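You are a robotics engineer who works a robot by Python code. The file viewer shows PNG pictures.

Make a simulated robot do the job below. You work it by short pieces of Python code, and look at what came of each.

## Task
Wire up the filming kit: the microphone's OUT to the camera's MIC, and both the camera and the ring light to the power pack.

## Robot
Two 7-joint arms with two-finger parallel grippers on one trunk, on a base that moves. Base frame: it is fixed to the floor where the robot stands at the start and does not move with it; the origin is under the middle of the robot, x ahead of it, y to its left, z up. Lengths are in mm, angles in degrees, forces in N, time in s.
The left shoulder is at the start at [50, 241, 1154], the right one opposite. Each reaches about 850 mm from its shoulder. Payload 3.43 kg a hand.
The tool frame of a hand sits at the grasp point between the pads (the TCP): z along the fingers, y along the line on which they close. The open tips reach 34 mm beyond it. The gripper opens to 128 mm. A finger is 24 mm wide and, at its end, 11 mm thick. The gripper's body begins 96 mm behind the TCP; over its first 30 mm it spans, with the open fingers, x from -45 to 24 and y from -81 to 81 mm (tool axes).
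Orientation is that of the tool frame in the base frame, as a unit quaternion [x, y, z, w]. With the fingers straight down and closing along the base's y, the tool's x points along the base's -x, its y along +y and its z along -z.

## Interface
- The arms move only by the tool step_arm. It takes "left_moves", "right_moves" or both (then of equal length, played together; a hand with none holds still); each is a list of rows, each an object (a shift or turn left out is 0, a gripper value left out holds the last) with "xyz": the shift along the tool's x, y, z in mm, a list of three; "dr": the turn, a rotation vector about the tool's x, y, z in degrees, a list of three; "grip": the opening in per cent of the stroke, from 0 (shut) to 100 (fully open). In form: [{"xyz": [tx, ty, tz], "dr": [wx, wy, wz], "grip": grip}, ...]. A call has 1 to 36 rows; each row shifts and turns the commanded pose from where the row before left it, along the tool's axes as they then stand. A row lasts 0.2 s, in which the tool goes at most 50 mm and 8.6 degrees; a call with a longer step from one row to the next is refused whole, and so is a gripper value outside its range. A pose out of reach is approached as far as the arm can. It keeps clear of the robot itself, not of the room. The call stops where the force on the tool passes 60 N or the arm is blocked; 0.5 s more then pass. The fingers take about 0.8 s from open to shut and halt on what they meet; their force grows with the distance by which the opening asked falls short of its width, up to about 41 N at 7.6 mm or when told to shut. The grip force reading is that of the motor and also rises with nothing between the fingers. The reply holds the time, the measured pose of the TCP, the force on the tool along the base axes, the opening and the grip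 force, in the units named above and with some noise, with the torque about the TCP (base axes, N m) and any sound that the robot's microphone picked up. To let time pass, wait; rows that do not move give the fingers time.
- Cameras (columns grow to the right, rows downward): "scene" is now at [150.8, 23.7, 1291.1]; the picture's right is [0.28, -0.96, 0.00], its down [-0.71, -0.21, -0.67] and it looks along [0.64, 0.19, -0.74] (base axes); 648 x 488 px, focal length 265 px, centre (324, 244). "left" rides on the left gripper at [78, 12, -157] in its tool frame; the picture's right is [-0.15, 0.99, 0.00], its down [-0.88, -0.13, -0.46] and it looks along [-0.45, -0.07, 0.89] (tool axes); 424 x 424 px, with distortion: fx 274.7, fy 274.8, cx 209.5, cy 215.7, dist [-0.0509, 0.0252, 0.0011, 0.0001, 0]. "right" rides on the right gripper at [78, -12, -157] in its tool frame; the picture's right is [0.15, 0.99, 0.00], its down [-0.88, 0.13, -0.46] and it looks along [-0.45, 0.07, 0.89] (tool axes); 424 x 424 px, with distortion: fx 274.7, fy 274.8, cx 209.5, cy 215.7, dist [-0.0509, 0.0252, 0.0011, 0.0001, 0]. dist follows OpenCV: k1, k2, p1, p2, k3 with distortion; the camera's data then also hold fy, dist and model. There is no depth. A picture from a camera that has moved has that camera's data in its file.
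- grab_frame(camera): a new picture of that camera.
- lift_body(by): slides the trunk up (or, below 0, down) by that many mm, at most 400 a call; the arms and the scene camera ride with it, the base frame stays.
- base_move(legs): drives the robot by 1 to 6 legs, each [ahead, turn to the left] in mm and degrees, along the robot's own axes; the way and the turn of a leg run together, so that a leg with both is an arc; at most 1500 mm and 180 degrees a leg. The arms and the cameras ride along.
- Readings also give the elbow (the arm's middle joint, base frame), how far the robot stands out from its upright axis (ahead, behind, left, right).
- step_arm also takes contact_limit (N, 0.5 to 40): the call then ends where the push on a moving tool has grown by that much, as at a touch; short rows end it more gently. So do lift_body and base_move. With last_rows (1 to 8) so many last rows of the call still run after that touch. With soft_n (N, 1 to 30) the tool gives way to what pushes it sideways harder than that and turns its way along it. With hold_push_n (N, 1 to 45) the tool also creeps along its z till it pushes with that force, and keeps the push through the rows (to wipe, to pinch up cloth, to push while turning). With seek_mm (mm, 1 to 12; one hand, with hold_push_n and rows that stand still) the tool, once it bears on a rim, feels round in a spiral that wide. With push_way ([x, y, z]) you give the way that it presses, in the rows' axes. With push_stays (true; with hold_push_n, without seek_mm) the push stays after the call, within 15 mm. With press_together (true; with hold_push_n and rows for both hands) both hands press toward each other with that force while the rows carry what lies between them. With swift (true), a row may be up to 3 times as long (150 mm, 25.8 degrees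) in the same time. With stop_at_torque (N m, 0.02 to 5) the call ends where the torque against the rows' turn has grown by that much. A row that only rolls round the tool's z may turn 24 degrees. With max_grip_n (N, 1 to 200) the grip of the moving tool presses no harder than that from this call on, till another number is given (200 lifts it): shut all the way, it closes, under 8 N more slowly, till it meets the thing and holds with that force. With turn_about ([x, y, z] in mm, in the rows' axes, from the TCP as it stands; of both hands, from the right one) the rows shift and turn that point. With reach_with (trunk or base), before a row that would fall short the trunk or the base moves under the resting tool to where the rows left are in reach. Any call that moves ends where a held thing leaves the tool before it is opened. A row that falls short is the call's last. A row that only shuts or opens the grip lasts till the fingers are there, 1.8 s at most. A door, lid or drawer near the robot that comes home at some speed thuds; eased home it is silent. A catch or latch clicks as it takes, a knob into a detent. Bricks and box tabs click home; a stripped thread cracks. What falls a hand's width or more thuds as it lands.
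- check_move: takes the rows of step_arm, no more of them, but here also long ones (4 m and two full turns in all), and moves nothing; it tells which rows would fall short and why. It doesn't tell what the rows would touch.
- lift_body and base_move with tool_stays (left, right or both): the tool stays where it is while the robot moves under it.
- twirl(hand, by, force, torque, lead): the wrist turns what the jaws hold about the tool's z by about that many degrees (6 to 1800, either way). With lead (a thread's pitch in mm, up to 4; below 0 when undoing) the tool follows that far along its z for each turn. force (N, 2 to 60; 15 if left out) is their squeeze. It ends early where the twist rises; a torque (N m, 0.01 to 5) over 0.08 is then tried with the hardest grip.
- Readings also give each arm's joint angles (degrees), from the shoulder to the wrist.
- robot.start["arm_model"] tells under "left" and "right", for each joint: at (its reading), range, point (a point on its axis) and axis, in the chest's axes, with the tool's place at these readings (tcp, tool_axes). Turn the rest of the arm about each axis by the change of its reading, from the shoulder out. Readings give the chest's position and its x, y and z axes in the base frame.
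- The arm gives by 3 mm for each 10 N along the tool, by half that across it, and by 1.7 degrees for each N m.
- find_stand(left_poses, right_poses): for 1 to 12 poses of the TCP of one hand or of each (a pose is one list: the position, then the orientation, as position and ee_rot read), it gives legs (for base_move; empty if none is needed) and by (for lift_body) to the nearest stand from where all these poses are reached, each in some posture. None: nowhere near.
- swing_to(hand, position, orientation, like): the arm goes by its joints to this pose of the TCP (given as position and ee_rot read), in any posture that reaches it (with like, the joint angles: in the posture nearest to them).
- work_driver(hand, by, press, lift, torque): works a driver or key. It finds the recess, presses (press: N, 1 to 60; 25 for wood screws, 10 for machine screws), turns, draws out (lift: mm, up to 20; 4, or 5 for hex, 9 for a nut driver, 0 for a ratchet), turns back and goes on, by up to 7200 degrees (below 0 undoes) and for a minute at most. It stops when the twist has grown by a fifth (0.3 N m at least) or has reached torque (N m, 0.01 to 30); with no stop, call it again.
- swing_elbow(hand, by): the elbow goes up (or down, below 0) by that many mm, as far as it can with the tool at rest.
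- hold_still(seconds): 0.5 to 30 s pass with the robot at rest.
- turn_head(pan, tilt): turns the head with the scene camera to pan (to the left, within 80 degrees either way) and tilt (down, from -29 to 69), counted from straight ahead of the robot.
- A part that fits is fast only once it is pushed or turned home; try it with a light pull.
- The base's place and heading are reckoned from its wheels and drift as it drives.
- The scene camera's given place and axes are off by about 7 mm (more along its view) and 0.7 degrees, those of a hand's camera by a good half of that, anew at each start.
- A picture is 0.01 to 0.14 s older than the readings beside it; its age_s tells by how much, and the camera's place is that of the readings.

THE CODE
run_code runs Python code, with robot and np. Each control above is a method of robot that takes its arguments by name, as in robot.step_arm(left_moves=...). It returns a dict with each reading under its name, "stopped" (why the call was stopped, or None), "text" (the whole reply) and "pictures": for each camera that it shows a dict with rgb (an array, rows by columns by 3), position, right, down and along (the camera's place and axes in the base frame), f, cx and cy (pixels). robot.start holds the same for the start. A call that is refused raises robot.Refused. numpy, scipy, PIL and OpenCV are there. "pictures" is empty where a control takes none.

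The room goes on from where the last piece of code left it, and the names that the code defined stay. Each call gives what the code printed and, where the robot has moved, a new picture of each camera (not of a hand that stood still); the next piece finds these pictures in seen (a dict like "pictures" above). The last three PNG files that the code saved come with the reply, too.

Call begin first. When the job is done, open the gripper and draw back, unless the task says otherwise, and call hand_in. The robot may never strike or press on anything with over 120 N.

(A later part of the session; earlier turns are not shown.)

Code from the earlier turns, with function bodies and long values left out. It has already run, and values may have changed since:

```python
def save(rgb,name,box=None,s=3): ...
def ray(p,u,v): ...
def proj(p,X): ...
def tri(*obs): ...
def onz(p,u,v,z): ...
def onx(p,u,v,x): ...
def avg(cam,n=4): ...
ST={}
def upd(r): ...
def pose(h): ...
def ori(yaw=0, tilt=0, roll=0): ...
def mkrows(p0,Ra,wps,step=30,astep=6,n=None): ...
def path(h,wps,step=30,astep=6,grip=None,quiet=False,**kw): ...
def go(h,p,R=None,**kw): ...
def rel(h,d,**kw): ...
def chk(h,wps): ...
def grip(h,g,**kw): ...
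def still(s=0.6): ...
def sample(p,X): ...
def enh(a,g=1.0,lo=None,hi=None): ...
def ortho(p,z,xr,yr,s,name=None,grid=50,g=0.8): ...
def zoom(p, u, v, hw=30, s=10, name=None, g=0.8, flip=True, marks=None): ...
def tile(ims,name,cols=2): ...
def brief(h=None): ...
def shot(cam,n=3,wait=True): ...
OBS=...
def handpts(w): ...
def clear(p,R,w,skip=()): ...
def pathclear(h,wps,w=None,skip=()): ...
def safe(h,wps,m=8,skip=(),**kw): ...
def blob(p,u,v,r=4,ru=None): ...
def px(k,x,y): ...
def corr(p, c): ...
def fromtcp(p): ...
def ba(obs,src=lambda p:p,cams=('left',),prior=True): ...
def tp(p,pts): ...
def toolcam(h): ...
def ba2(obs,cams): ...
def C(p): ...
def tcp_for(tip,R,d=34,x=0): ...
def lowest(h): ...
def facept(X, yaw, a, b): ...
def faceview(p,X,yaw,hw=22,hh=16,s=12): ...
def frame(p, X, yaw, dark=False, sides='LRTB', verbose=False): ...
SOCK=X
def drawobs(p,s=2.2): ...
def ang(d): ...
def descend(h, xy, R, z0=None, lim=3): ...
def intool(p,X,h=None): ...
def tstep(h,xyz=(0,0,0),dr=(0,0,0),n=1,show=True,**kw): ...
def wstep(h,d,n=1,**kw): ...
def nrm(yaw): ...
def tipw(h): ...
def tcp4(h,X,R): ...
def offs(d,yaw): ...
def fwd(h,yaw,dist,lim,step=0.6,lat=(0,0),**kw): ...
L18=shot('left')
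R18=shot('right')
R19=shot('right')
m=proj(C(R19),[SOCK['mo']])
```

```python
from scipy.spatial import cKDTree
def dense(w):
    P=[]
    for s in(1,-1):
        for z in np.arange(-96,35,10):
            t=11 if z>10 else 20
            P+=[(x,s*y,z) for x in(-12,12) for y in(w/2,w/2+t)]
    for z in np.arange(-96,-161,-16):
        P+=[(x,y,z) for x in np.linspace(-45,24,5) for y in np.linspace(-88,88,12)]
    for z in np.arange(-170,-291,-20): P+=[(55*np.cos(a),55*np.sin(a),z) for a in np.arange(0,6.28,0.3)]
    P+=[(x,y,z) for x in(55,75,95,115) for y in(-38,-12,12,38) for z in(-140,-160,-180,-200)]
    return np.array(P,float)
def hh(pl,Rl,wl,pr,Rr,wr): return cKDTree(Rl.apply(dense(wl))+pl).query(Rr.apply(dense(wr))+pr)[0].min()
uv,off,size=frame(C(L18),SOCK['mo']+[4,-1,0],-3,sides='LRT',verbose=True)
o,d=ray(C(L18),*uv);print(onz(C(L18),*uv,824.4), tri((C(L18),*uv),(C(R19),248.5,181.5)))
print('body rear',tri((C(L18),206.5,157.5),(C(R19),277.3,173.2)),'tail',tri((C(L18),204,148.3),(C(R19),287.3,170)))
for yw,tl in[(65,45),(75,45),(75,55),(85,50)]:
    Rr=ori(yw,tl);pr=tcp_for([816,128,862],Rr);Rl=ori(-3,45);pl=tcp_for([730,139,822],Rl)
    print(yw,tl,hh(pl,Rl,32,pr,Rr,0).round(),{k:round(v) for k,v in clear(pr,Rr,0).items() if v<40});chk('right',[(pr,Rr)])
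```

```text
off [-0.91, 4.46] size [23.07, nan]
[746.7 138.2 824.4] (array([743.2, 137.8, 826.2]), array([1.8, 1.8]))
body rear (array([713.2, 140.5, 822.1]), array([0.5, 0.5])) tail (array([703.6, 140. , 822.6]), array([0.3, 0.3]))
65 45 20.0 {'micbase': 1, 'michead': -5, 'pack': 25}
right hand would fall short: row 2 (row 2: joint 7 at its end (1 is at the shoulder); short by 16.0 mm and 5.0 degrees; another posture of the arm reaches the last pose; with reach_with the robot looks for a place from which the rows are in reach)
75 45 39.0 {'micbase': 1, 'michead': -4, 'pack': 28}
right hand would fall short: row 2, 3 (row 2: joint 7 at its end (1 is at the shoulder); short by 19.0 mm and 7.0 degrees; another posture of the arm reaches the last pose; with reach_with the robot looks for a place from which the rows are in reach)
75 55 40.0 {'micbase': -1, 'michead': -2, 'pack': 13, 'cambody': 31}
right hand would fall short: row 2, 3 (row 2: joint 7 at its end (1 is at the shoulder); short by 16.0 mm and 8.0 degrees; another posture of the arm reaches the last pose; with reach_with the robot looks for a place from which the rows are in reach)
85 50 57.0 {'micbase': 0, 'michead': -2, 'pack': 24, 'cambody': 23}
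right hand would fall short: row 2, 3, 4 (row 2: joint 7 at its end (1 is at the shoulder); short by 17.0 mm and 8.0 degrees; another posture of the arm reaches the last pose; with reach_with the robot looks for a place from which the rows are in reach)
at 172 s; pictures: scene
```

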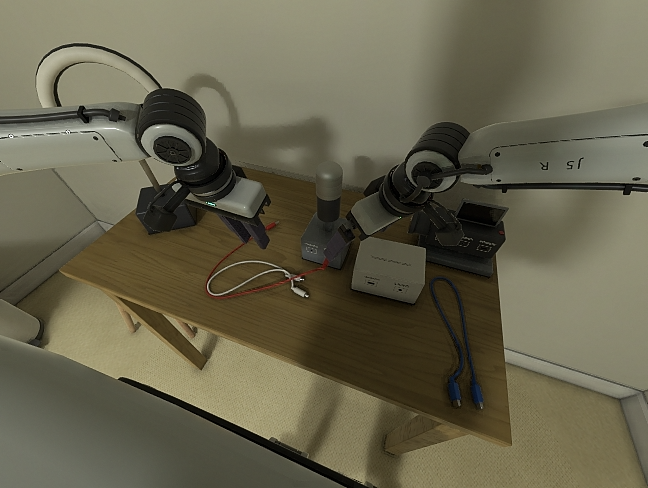

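```python
OBS.update({'micbase':((742,106,700),(848,213,853)),'michead':((770,134,878),(819,183,1030))})
safe('right',[([700,10,960],ori(45,35)),([680,-110,1020],ori(35,55))],grip=0)
J=ST['right_joint angles'];like=J[:4]+[J[4]+180,-J[5],J[6]+180];print(like)
p,R=pose('right')
r=upd(robot.swing_to(hand='right',position=[float(x) for x in p],orientation=[float(x) for x in R.as_quat()],like=like));brief('right')
```

```text
right p [ 678.6 -108.3 1020.5] z [0.674, 0.469, -0.571] y [-0.572, 0.82, -0.002] F [0.8, -0.2, -0.3] T [-0.02, -0.02, 0.0] w 0.2 29.3 J [122.0, 58.7, -122.6, 142.2, -138.3, 43.0, -106.2] el [439.0, -497.2, 1234.5]
[122.0, 58.7, -122.6, 142.2, 41.69999999999999, -43.0, 73.8]
right p [ 678.6 -107.9 1020. ] z [0.676, 0.468, -0.569] y [-0.572, 0.82, -0.006] F [0.2, 0.0, 0.2] T [-0.02, 0.0, -0.03] w 0.2 29.1 J [115.5, 60.1, -116.9, 142.3, 41.1, -45.5, 71.4] el [439.5, -502.7, 1216.5]
at 179 s; pictures: scene, right
```

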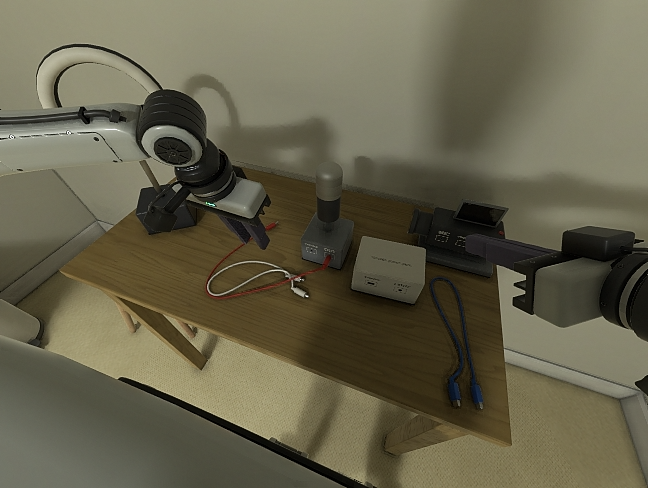

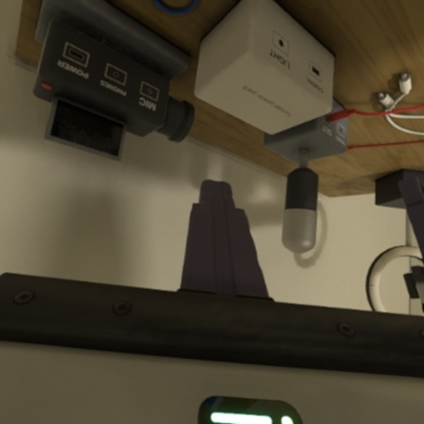

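```python
Rr=ori(72,45)
safe('right',[([740,0,960],ori(55,45)),(tcp_for([815,100,882],Rr),Rr)],grip=3)
R20=shot('right')
m=proj(C(R20),[[822,124,852],[794,158,852],[842,107,852],[742,112,852],[846,207,852]])
zoom(R20,212,170,100,5,'a.png',marks=m)
```

```text
right p [808.4  78.8 906.9] z [0.214, 0.673, -0.708] y [-0.952, 0.306, 0.003] F [0.1, 0.2, 0.5] T [0.0, -0.01, -0.03] w 3.8 0.1 J [90.7, 17.1, -105.6, 75.9, 113.6, -32.8, -26.3] el [588.9, -314.1, 1151.0]
at 181 s; pictures: scene, right, a.png
```

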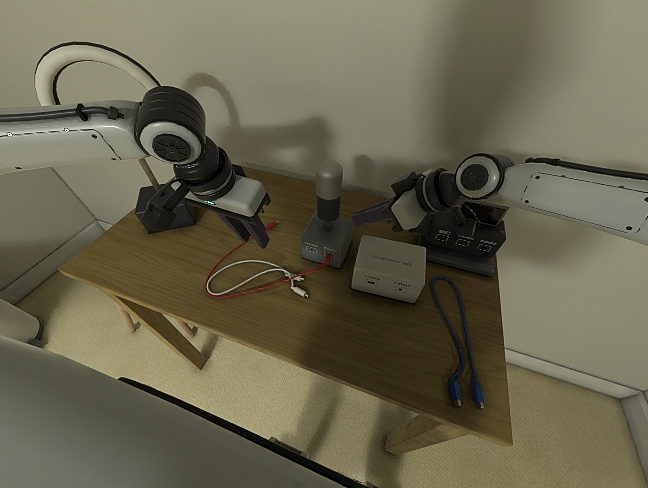

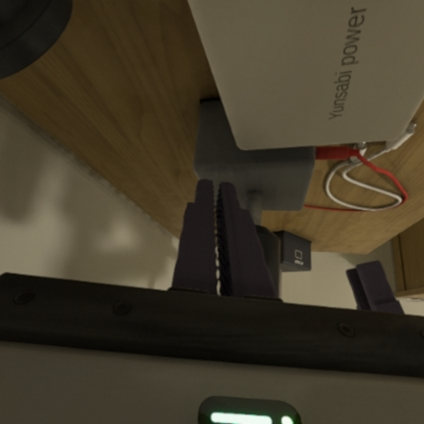

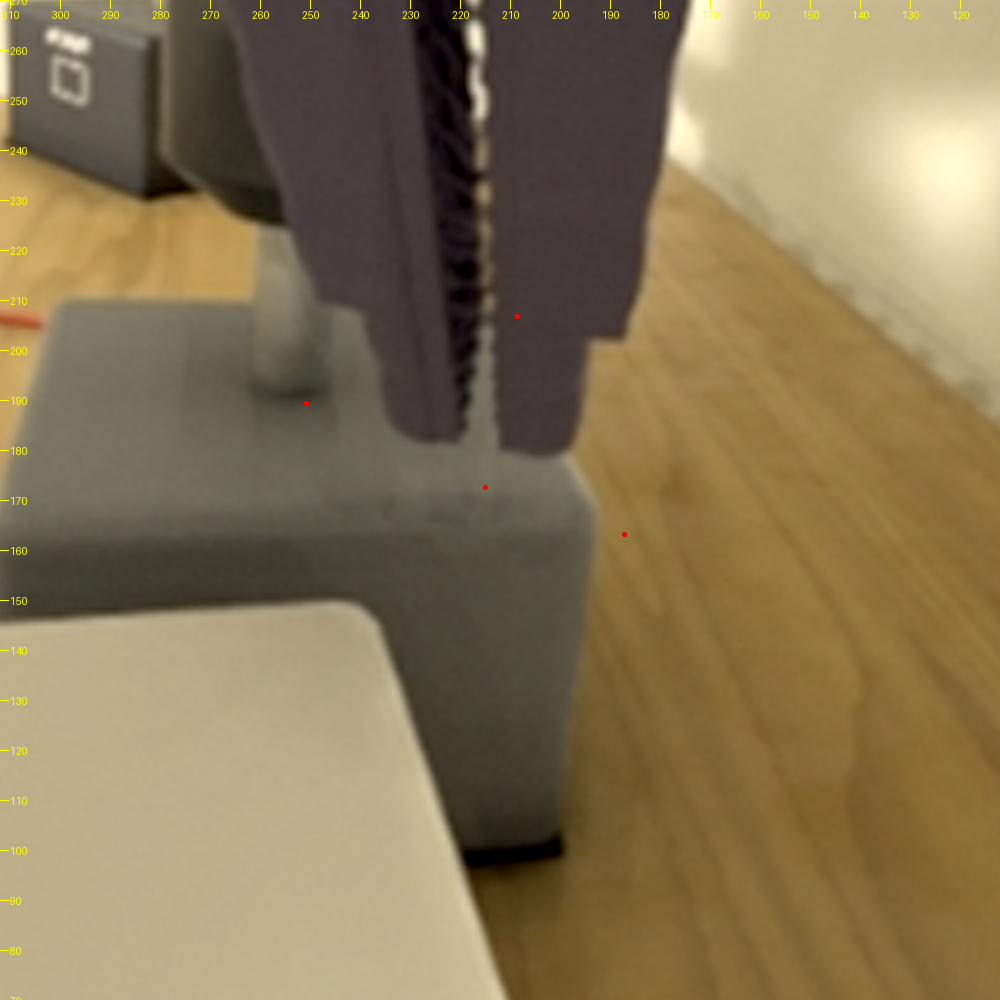

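```python
go('right',tcp_for([822,130,875],Rr),Rr,step=5,contact_limit=3)
rel('right',[0,0,-18],step=1.2,contact_limit=3)
print('lowest',lowest('right'))
def press(h,way,F,**kw):
    w=pose(h)[1].inv().apply(way);w=[float(x) for x in w/np.linalg.norm(w)]
    r=upd(robot.step_arm(**{h+'_moves':[{} for i in range(10)]},hold_push_n=F,push_way=w,push_stays=True,**kw));brief(h);return r
press('right',[0,0,-1],22)
```

```text
right p [813.6 105.1 896.7] z [0.22, 0.673, -0.707] y [-0.95, 0.311, 0.001] F [1.0, 0.0, 0.1] T [-0.03, 0.0, 0.02] w 3.8 0.0 J [88.9, 12.1, -105.1, 70.8, 112.6, -32.4, -25.7] el [594.2, -289.0, 1138.7]
right p [813.7 106.4 886.6] z [0.22, 0.673, -0.707] y [-0.95, 0.311, 0.001] F [0.2, -0.9, 1.2] T [0.0, 0.02, 0.01] w 3.8 0.2 J [87.4, 11.6, -105.9, 70.1, 112.5, -31.0, -26.5] el [591.8, -287.6, 1136.8]
  >> ["stopped in row 12 (right hand): the force on the tool changed by as much as was asked; the commanded pose now lies on the row's line, as far along as the tool got"]
lowest 854.0815263706846
right p [816.1 107.3 886.5] z [0.231, 0.692, -0.684] y [-0.95, 0.311, -0.005] F [-1.6, 0.3, 22.0] T [0.37, -0.08, -0.02] w 3.8 0.2 J [85.8, 11.9, -104.6, 69.5, 112.3, -29.7, -28.2] el [591.7, -287.1, 1131.0]
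at 188 s; pictures: scene, right
```

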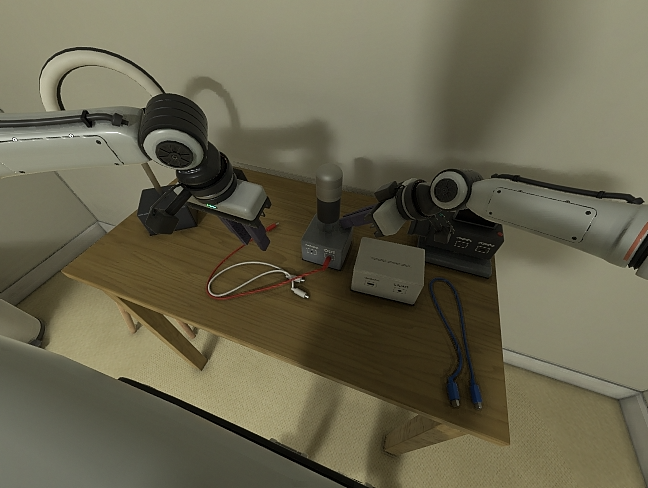

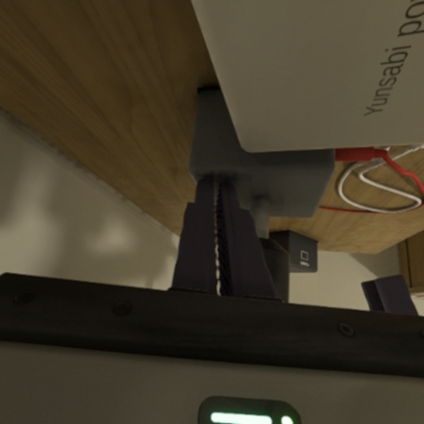

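```python
Rl=ori(-4,40);pl=tcp_for([725,139.5,816],Rl)
print(hh(pl,Rl,30,*pose('right'),4),hh(pl+[0,0,35],Rl,30,*pose('right'),4),hh(pl+[6,0,0],Rl,30,*pose('right'),4))
safe('left',[([660,200,900],ori(-4,32)),(pl+[-6,0,32],Rl)],m=6)
L21=shot('left')
zoom(L21,208,175,50,10,'a.png',marks=proj(C(L21),[[713.2,140.5,822.1],[703.6,140,822.6],[743.5,138.2,824.4]]));brief('right')
```

```text
34.51594493591459 35.376650765343996 29.095154678095792
left p [699.4 139.8 873.4] z [0.642, -0.046, -0.766] y [0.067, 0.998, -0.003] F [0.4, 0.6, 0.1] T [0.01, -0.01, -0.03] w 30.4 0.0 J [80.1, 45.2, -101.1, 130.1, 32.3, -78.5, 90.9] el [516.1, 447.8, 1106.4]
right p [816.4 107.1 886.5] z [0.235, 0.69, -0.685] y [-0.949, 0.314, -0.009] F [0.5, 0.3, 21.1] T [0.35, -0.03, 0.02] w 3.8 0.1 J [86.6, 12.2, -104.7, 70.1, 112.2, -29.9, -27.4] el [591.3, -287.7, 1127.4]
at 191 s; pictures: scene, left, a.png
```

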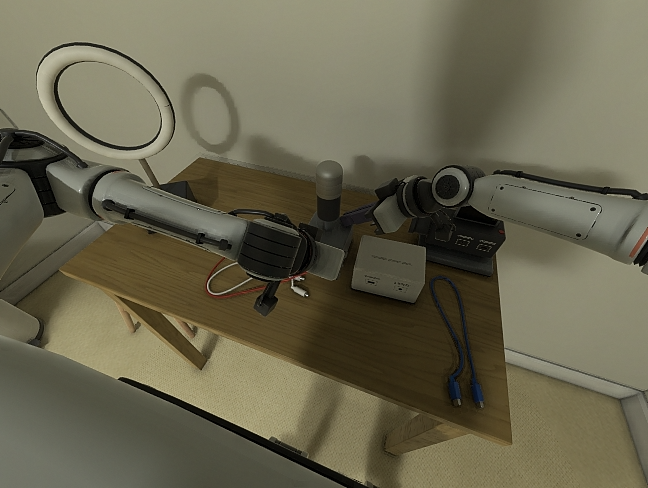

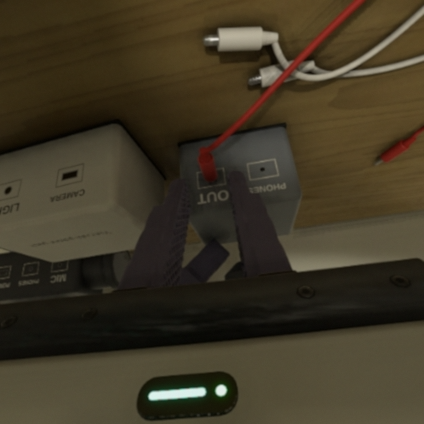

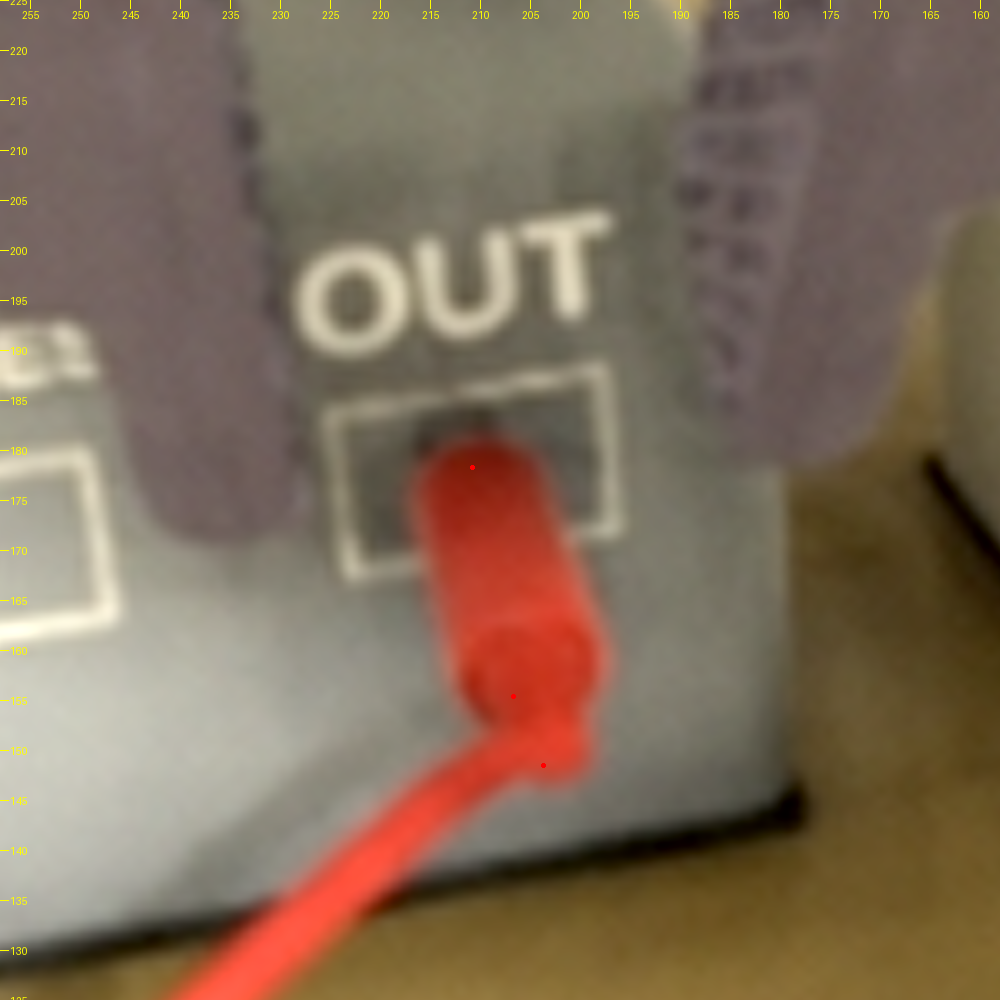

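```python
go('left',pl+[0,-0.8,1],Rl,step=4,contact_limit=4)
L22=shot('left')
grip('left',0,max_grip_n=200)
L23=shot('left');brief()
tile([zoom(L22,208,195,40,10),zoom(L23,208,195,40,10)],'a.png')
```

```text
left p [701.8 141.  841.7] z [0.642, -0.04, -0.766] y [0.07, 0.998, 0.006] F [0.0, 0.3, -0.3] T [-0.03, -0.01, -0.02] w 30.4 0.1 J [76.2, 44.2, -103.0, 127.1, 27.3, -76.6, 91.6] el [519.8, 443.3, 1088.3]
left p [701.8 141.9 842. ] z [0.642, -0.039, -0.766] y [0.068, 0.998, 0.006] F [0.3, 0.1, -0.6] T [-0.02, 0.02, 0.09] w 10.0 40.6 J [76.1, 44.2, -103.0, 127.1, 27.1, -76.7, 91.7] el [516.5, 442.2, 1089.6]
left p [701.8 141.9 842. ] z [0.642, -0.039, -0.766] y [0.068, 0.998, 0.006] F [0.1, -0.3, -1.0] T [-0.03, 0.0, 0.06] w 10.0 40.9 J [76.1, 44.2, -103.0, 127.1, 27.1, -76.7, 91.7] el [516.1, 439.2, 1089.8]
right p [816.3 107.1 886.5] z [0.235, 0.69, -0.685] y [-0.949, 0.314, -0.009] F [0.4, 0.1, 21.7] T [0.38, -0.11, -0.04] w 3.8 0.1 J [86.6, 12.2, -104.7, 70.1, 112.2, -29.9, -27.4] el [591.3, -287.7, 1127.4]
at 195 s; pictures: scene, left, a.png
```

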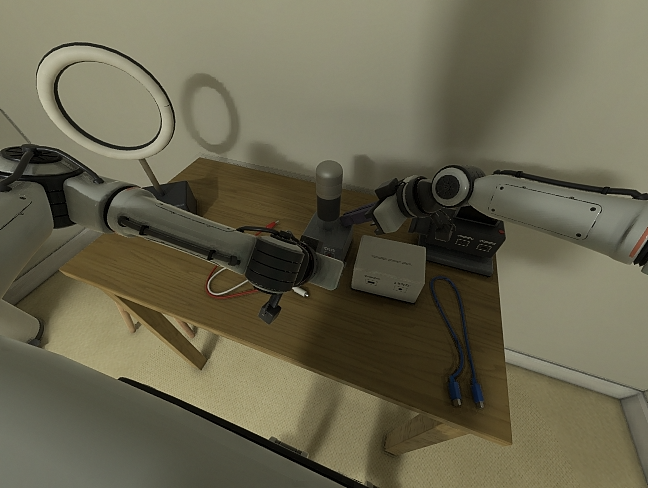

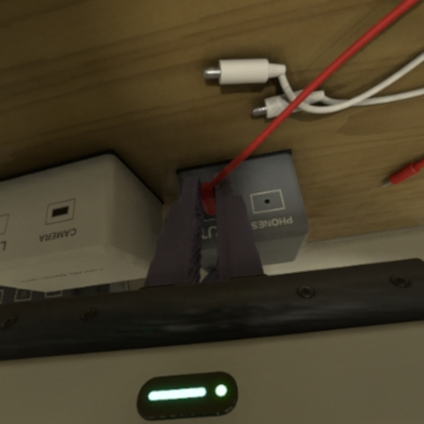

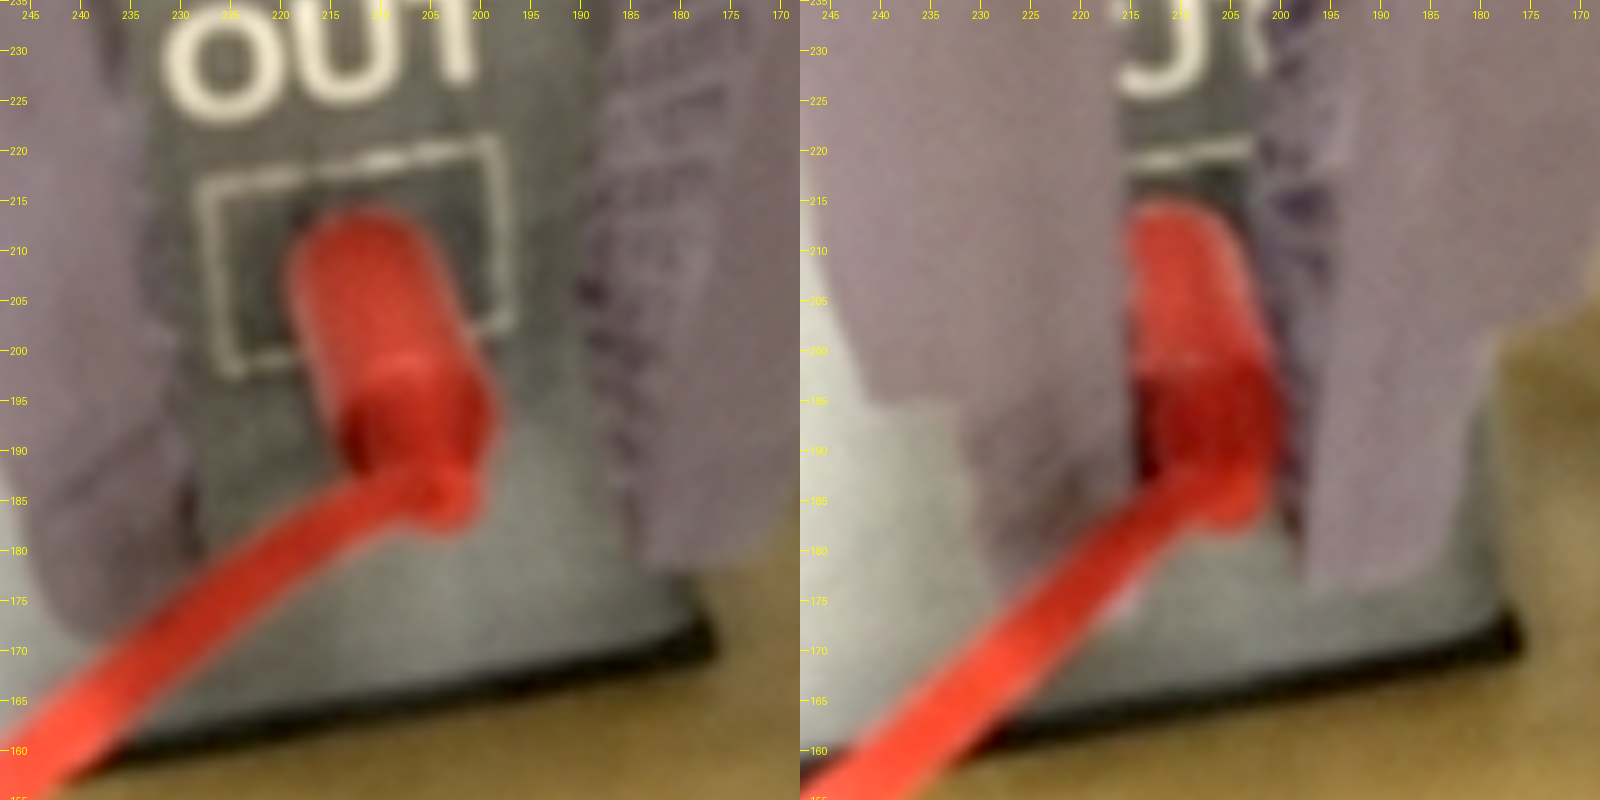

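```python
def F3(h,yaw): return offs(np.array(ST[h+'_contact_force']),yaw)
def pushsteps(h,yaw,Fmax,nmax,track=None,d=1.8):
    for i in range(nmax):
        F=F3(h,yaw);lat=np.clip(F[1:]*0.1,-0.6,0.6)*(np.abs(F[1:])>1.5)
        fwd(h,yaw,d,None,step=0.6,lat=lat)
        if track: print('   ',track())
        if -F3(h,yaw)[0]>Fmax or ST['stopped']: break
def trk():
    p=shot('left',2,wait=False);return blob(p,267,201,4)
print(trk())
pushsteps('left',-3.5,22,9,trk)
L24=shot('left');brief()
tile([zoom(L23,208,195,40,10),zoom(L24,208,195,40,10)],'a.png')
```

```text
[266.7 200.9]
tip [749.8 138.9 829.8] F(n,l,u) [-3.4 -0.7  0.4] T [-0.04, 0.06, -0.01] w 10.0 []
    [266.6 200.9]
tip [749.8 139.  829.9] F(n,l,u) [-7.6 -1.1  1.1] T [-0.02, 0.07, 0.05] w 10.3 []
    [266.6 200.8]
tip [749.9 138.9 830. ] F(n,l,u) [-10.2  -0.7   1.9] T [0.03, 0.04, 0.11] w 10.3 []
    [266.6 200.7]
tip [750.5 138.4 829.2] F(n,l,u) [-12.6  -0.6   0.2] T [0.0, 0.16, 0.03] w 10.2 []
    [266.5 200.5]
tip [752.2 137.4 829.5] F(n,l,u) [-11.8   0.3   0.2] T [0.0, 0.18, 0.07] w 10.2 []
    [266.7 199.3]
tip [752.8 137.4 830. ] F(n,l,u) [-13.3   0.3   1.2] T [-0.03, 0.2, 0.11] w 10.2 ['heard: snap']
    [266.9 198.5]
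tip [752.9 137.3 830. ] F(n,l,u) [-17.1  -0.2   1.9] T [0.02, 0.22, 0.18] w 10.2 []
    [266.9 198.5]
tip [752.9 137.5 829.9] F(n,l,u) [-19.4   1.    1.9] T [0.02, 0.26, 0.17] w 10.2 []
    [267.  198.3]
tip [753.  137.4 829.9] F(n,l,u) [-23.8   1.2   3.9] T [0.05, 0.25, 0.22] w 10.2 []
    [267.  198.3]
left p [705.4 140.3 843.1] z [0.625, -0.033, -0.78] y [0.064, 0.998, 0.01] F [-23.6, 2.4, 4.2] T [0.07, 0.22, 0.21] w 10.2 41.3 J [76.5, 43.8, -102.0, 125.3, 30.0, -75.9, 90.0] el [520.9, 440.9, 1092.0]
right p [814.  107.3 886.9] z [0.232, 0.691, -0.684] y [-0.95, 0.311, -0.009] F [0.3, -0.5, 21.0] T [0.34, -0.08, -0.01] w 4.0 0.0 J [86.5, 12.1, -104.7, 69.9, 112.2, -29.9, -27.5] el [591.7, -287.1, 1127.1]
at 207 s; pictures: scene, left, a.png
```

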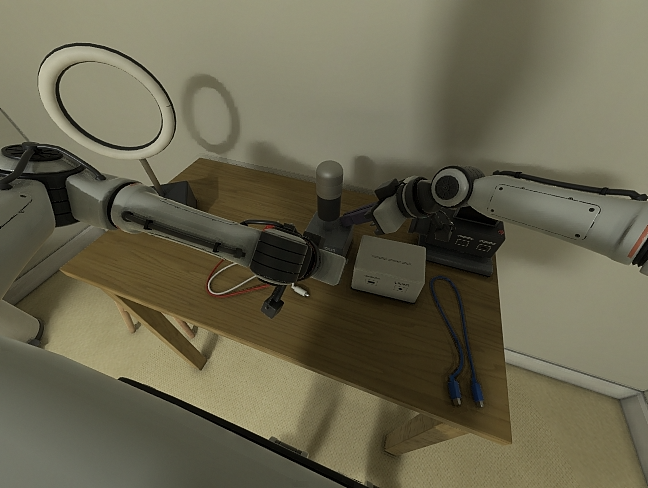

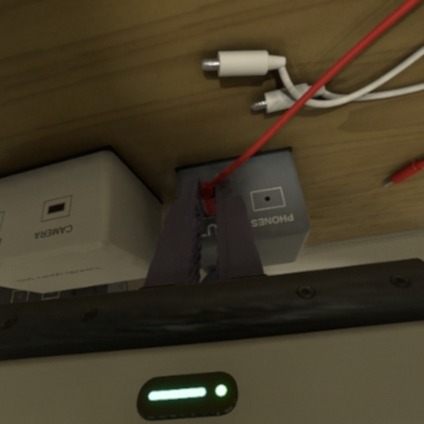

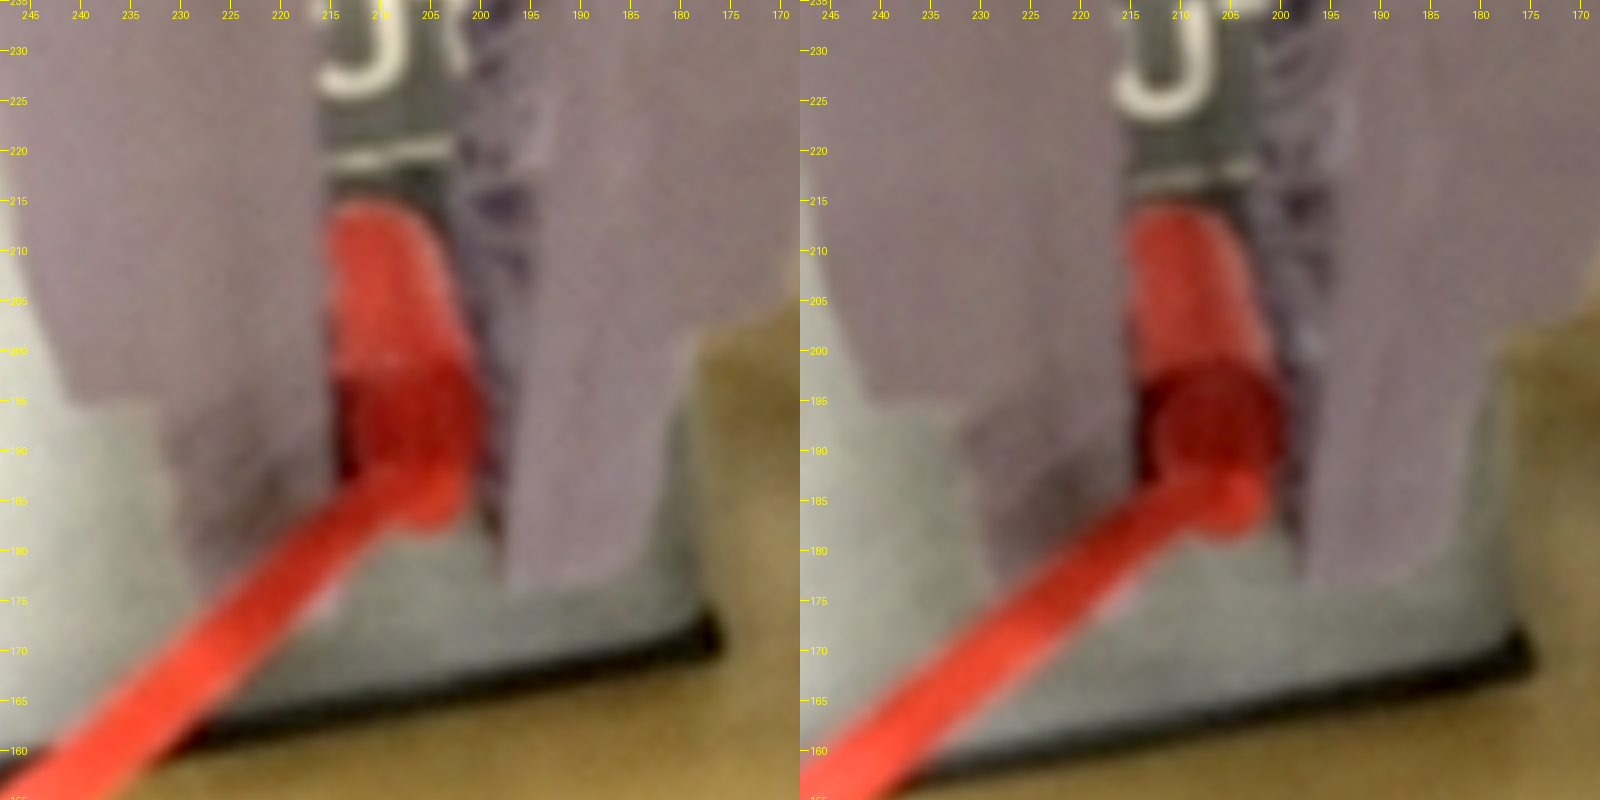

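```python
def relax(h,yaw,target=0,tol=1.5):
    for i in range(5):
        F=F3(h,yaw)-[target,0,0]
        if np.abs(F).max()<tol: break
        fwd(h,yaw,float(np.clip(F[0]*0.35,-8,8)),None,step=1,lat=np.clip(F[1:]*0.15,-1,1))
relax('left',-3.5,3);print(trk())
relax('left',-3.5,0)
grip('left',26)
wstep('left',[-22,0,35],n=6)
wstep('right',[0,0,15],n=4)
wstep('right',[-8,-30,25],n=5)
L25=shot('left')
zoom(L25,208,175,50,10,'a.png')
```

```text
tip [753.1 137.3 830. ] F(n,l,u) [-10.4  -0.7  -2. ] T [-0.01, 0.24, 0.12] w 10.2 []
tip [752.9 137.4 830.1] F(n,l,u) [ 1.  -1.7 -1.7] T [-0.02, 0.12, 0.08] w 10.2 []
tip [752.9 137.4 830. ] F(n,l,u) [ 4.1 -1.8 -3.8] T [-0.01, 0.13, -0.02] w 10.2 []
tip [753.  137.4 830. ] F(n,l,u) [ 1.2 -1.1 -0.2] T [-0.03, 0.1, 0.02] w 10.2 []
tip [753.  137.4 830. ] F(n,l,u) [ 2.  -1.5  0.1] T [-0.02, 0.14, 0.07] w 10.2 []
[266.9 198.6]
tip [752.9 137.4 830. ] F(n,l,u) [ 2.7 -0.2 -0.1] T [-0.04, 0.13, 0.05] w 10.2 []
tip [752.9 137.4 830.1] F(n,l,u) [-0.6  1.5 -0.5] T [0.01, 0.08, 0.14] w 10.2 []
left p [706.1 139.7 842. ] z [0.642, -0.039, -0.766] y [0.071, 0.997, 0.009] F [0.3, 0.2, 0.5] T [0.03, 0.01, -0.01] w 33.4 0.1 J [76.5, 43.9, -103.3, 126.1, 27.4, -75.8, 91.3] el [517.4, 440.4, 1092.7]
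left p [684.  140.9 878.6] z [0.642, -0.038, -0.766] y [0.069, 0.998, 0.008] F [0.2, 0.1, -0.1] T [-0.02, 0.03, 0.0] w 33.4 0.1 J [79.3, 45.6, -100.4, 133.1, 31.7, -81.3, 91.3] el [513.9, 444.7, 1103.1]
right p [813.9 106.5 886.9] z [0.222, 0.676, -0.702] y [-0.95, 0.311, -0.002] F [0.3, 0.3, 3.2] T [0.06, 0.0, 0.01] w 3.9 0.1 J [87.3, 12.0, -104.8, 70.3, 111.8, -31.5, -26.3] el [589.8, -288.3, 1130.6]
right p [805.7  76.1 910.5] z [0.217, 0.672, -0.708] y [-0.952, 0.307, -0.0] F [-0.1, 0.7, 1.1] T [0.03, 0.0, 0.02] w 4.0 0.1 J [90.5, 18.2, -104.7, 77.7, 110.8, -32.9, -23.9] el [583.1, -322.8, 1149.3]
at 221 s; pictures: scene, right, left, a.png
```

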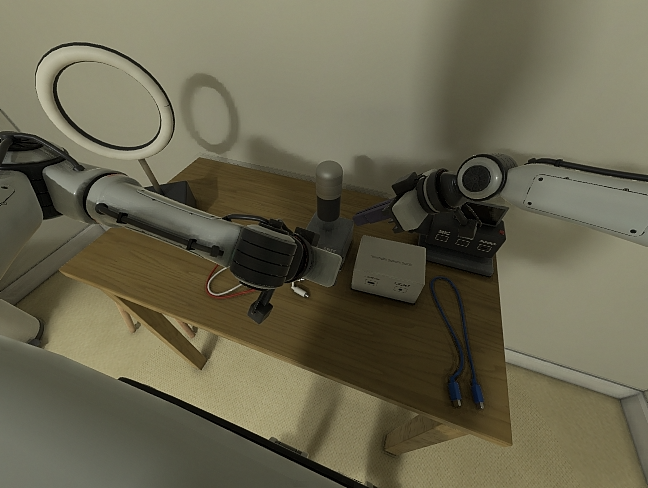

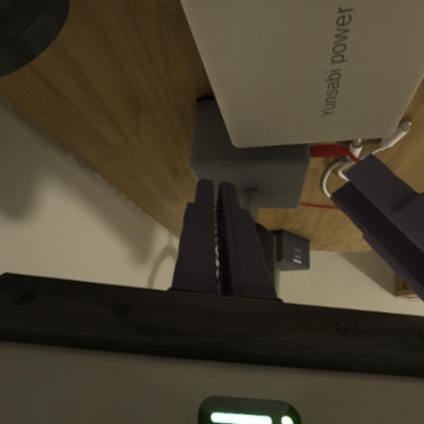

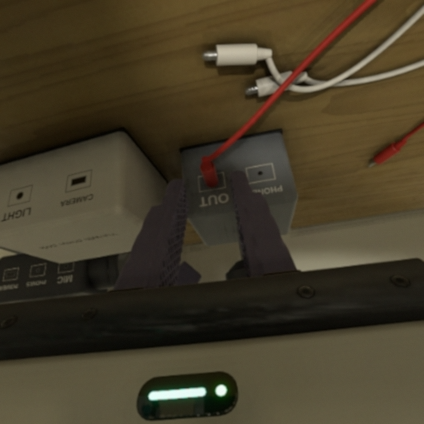

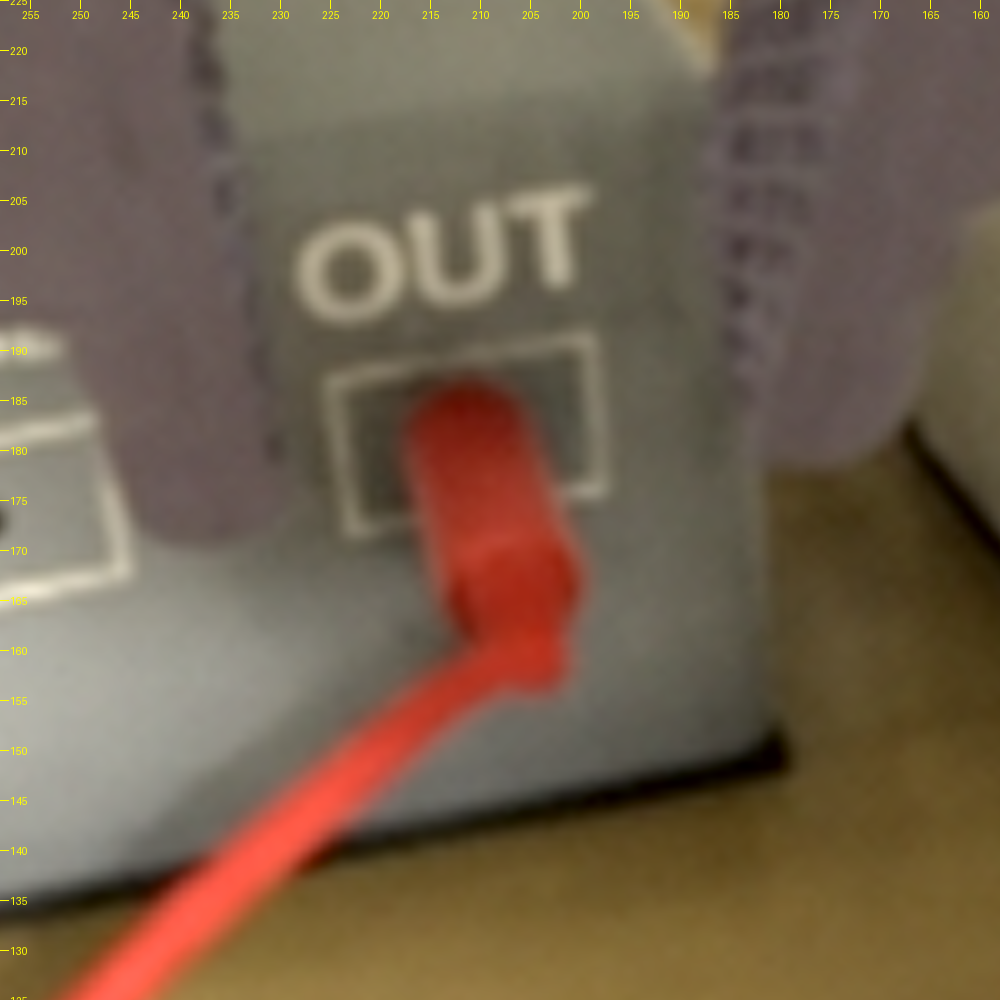

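```python
safe('right',[([790,0,960],ori(65,45)),([760,-200,960],ori(55,45)),([770,-260,880],ori(55,50))],grip=100)
safe('left',[([680,220,900],ori(-10,35)),([760,350,875],ori(-10,45))],grip=45)
L26=shot('left')
safe('left',[([790,325,860],ori(-30,20))])
L27=shot('left')
m=proj(C(L26),[[805,315,786]])[0];m2=proj(C(L27),[[805,315,786]])[0]
tile([zoom(L26,*m,40,10),zoom(L27,*m2,40,10)],'a.png')
```

```text
right p [ 768.1 -261.1  881. ] z [0.437, 0.623, -0.648] y [-0.818, 0.575, 0.002] F [0.0, -0.5, -0.4] T [0.0, 0.02, 0.03] w 128.2 0.0 J [86.4, 69.9, -106.6, 97.9, 127.3, -30.5, -54.8] el [407.3, -526.4, 1137.3]
left p [758.4 348.6 871.7] z [0.697, -0.129, -0.705] y [0.175, 0.984, -0.007] F [-1.1, 0.4, -0.1] T [0.02, 0.0, -0.01] w 57.0 0.1 J [78.9, 80.1, -99.5, 116.6, 44.3, -36.3, 50.1] el [360.1, 543.0, 1136.5]
left p [789.3 323.8 863.5] z [0.296, -0.167, -0.941] y [0.498, 0.867, 0.003] F [0.3, -0.1, 0.0] T [0.0, -0.01, 0.03] w 57.0 0.1 J [90.0, 60.0, -102.6, 91.0, 89.2, -57.6, 1.5] el [461.1, 498.4, 1151.7]
at 230 s; pictures: scene, right, left, a.png
```

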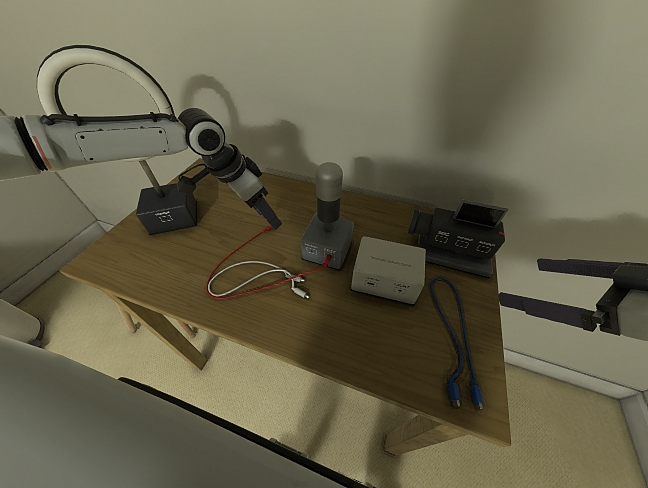

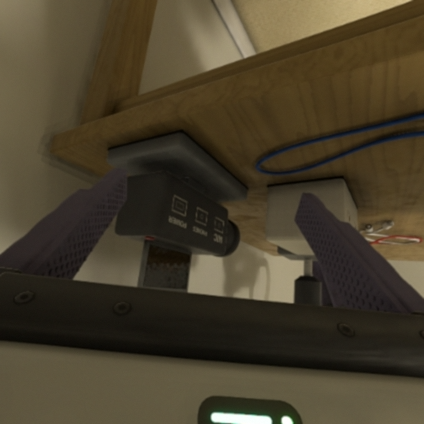

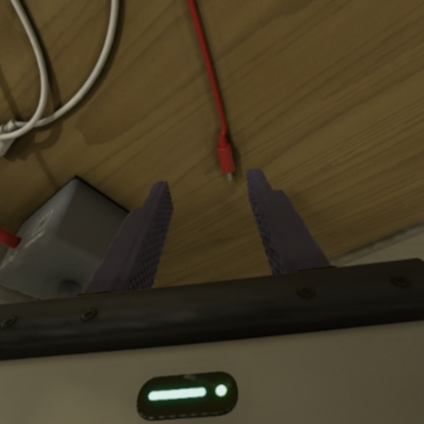

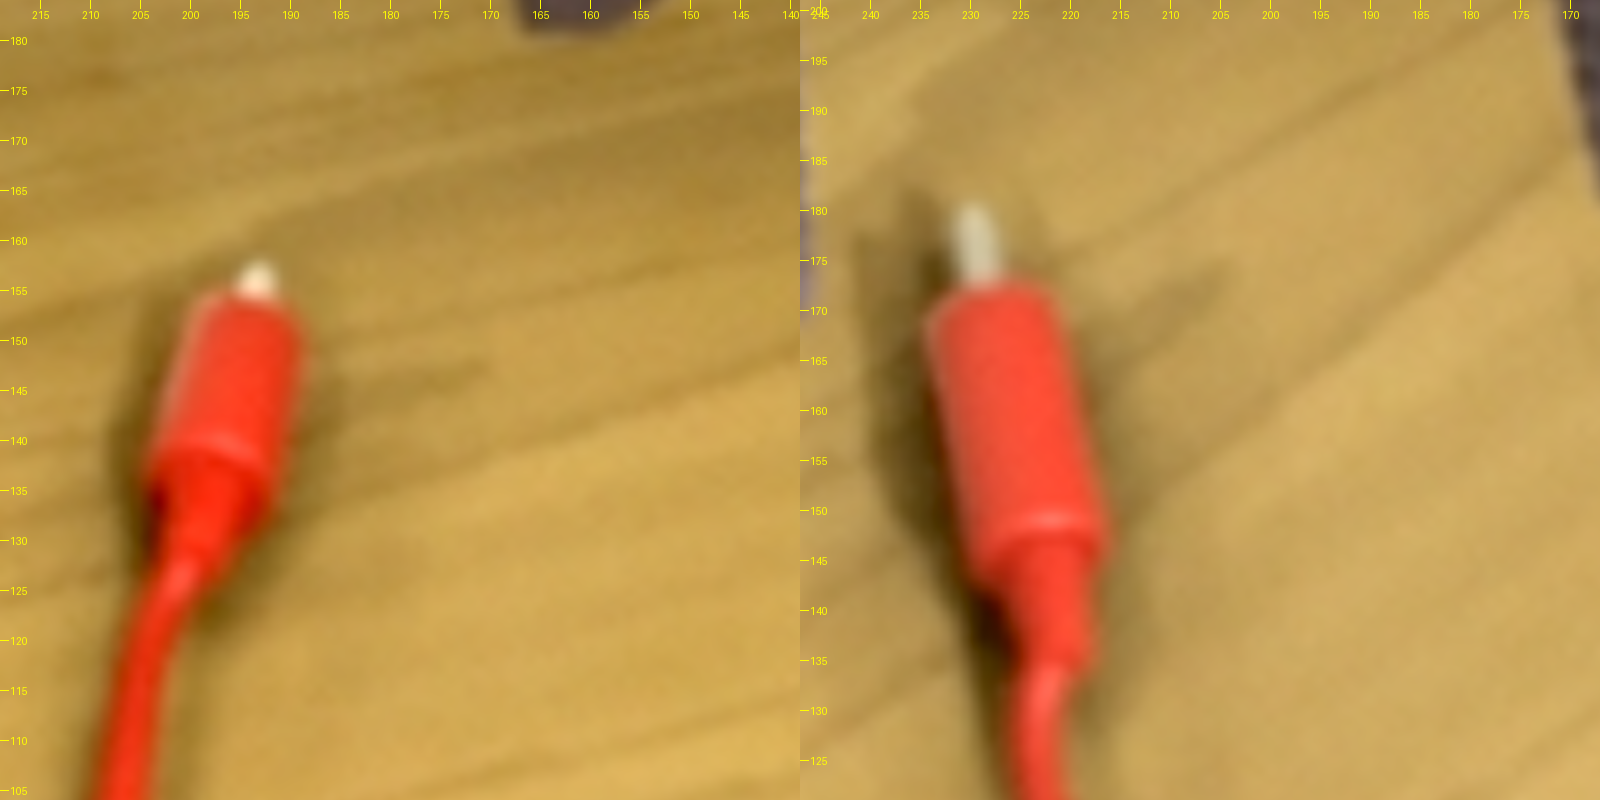

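```python
tip=tri((C(L26),193,156.7),(C(L27),229.8,179.6));rear=tri((C(L26),198.3,133.8),(C(L27),222.7,144.8));print(tip,rear,ang(tip[0]-rear[0]))
tip=onz(C(L27),229.8,179.6,786);rear=onz(C(L27),222.7,144.8,786);print(tip,rear,ang(tip-rear))
yw=ang(tip-rear)[0];g=rear+nrm(yw)*12
R=ori(yw,20)
safe('left',[(tcp_for([g[0],g[1],812],R),R)],grip=26)
descend('left',g,R)
L28=shot('left')
zoom(L28,208,190,40,10,'a.png')
```

```text
(array([838.3, 317.6, 782.7]), array([0.3, 0.3])) (array([802.7, 334.8, 782.6]), array([0.6, 0.6])) (np.float64(-25.7), np.float64(0.2), np.float64(39.5))
[835.9 318.6 786. ] [800.8 335.3 786. ] (np.float64(-25.5), np.float64(0.0), np.float64(38.9))
left p [800.8 335.2 843.7] z [0.306, -0.146, -0.941] y [0.43, 0.903, -0.0] F [0.6, -0.6, -0.1] T [0.01, 0.01, 0.04] w 33.1 0.0 J [87.7, 58.5, -102.9, 87.3, 88.0, -55.4, 4.3] el [465.7, 493.9, 1146.4]
left p [800.3 336.  815.8] z [0.313, -0.15, -0.938] y [0.432, 0.902, 0.0] F [-0.8, -0.3, 0.4] T [0.0, 0.04, 0.01] w 33.1 0.1 J [84.1, 57.8, -103.0, 85.9, 86.5, -51.4, 4.2] el [467.5, 491.3, 1130.4]
  >> ["stopped in row 9 (left hand): the force on the tool changed by as much as was asked; the commanded pose now lies on the row's line, as far along as the tool got"]
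left p [800.3 336.  815.8] z [0.313, -0.15, -0.938] y [0.432, 0.902, 0.0] F [0.1, -0.5, 1.0] T [-0.03, 0.02, 0.01] w 33.1 0.1 J [84.1, 57.8, -103.0, 85.9, 86.5, -51.4, 4.2] el [467.5, 491.3, 1130.4]
lowest 779.7462687044666 tip [810.9 330.9 783.9]
at 236 s; pictures: scene, left, a.png
```

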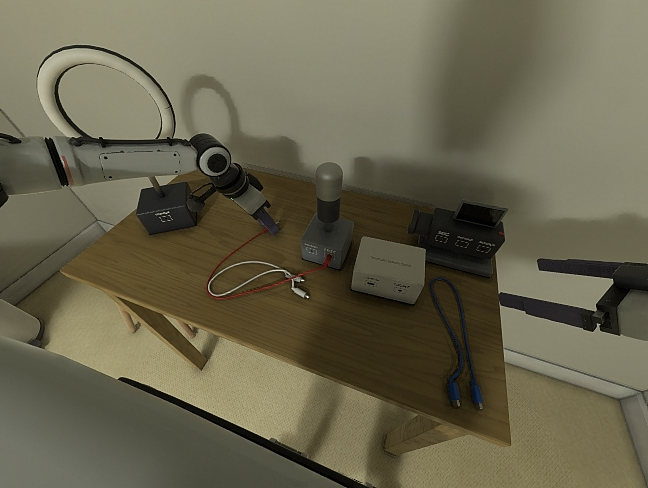

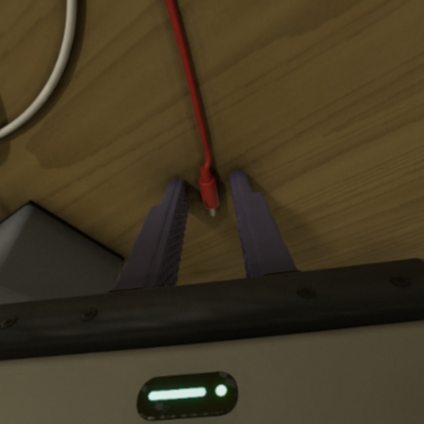

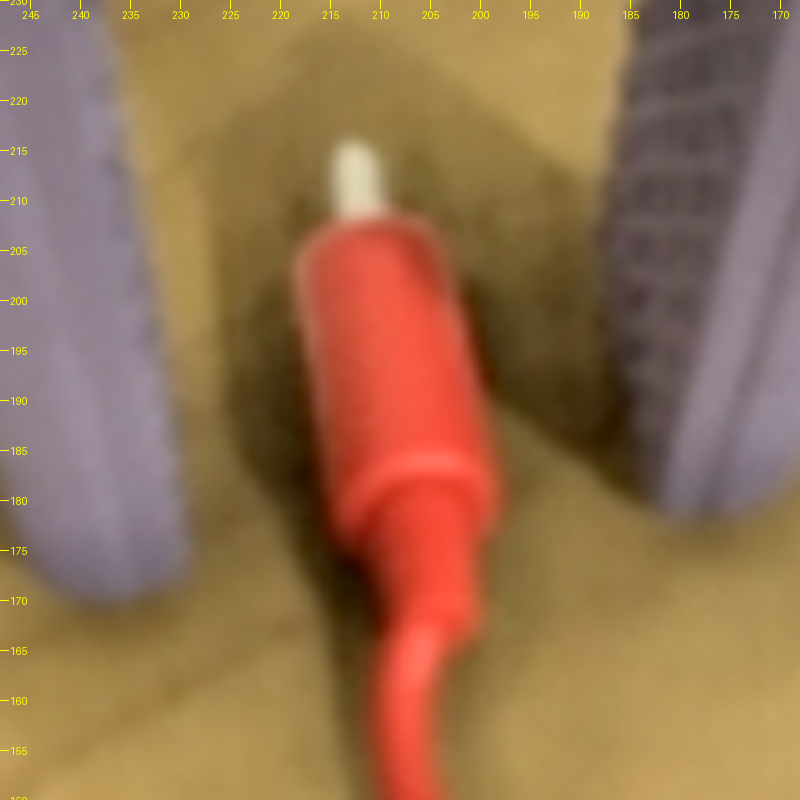

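```python
zt=lowest('left');p,R=pose('left')
a=onz(C(L28),212.8,215,zt+6);corner=p+R.apply([-12,0,34]);print('pin tip ahead of finger corner',(a-corner)@nrm(yw))
if (a-corner)@nrm(yw)<14.5: wstep('left',-nrm(yw)*2)
grip('left',0,max_grip_n=200)
L29=shot('left');zt=lowest('left')
wstep('left',[0,0,40],n=5)
L30=shot('left')
tile([zoom(L29,208,190,40,10),zoom(L30,208,190,40,10)],'a.png')
```

```text
pin tip ahead of finger corner 15.273222641248031
left p [800.3 336.  816. ] z [0.317, -0.15, -0.936] y [0.43, 0.903, 0.001] F [-0.3, 0.4, 1.2] T [-0.01, 0.0, 0.0] w 10.5 40.5 J [84.1, 57.8, -103.0, 85.9, 86.5, -51.4, 4.2] el [467.5, 491.3, 1130.4]
left p [802.3 335.  855.7] z [0.317, -0.15, -0.936] y [0.43, 0.903, 0.001] F [-1.3, -0.1, -0.2] T [0.01, -0.02, -0.01] w 10.5 40.8 J [87.6, 59.4, -100.8, 88.3, 87.6, -56.7, 4.5] el [464.7, 496.2, 1143.8]
at 240 s; pictures: scene, left, a.png
```

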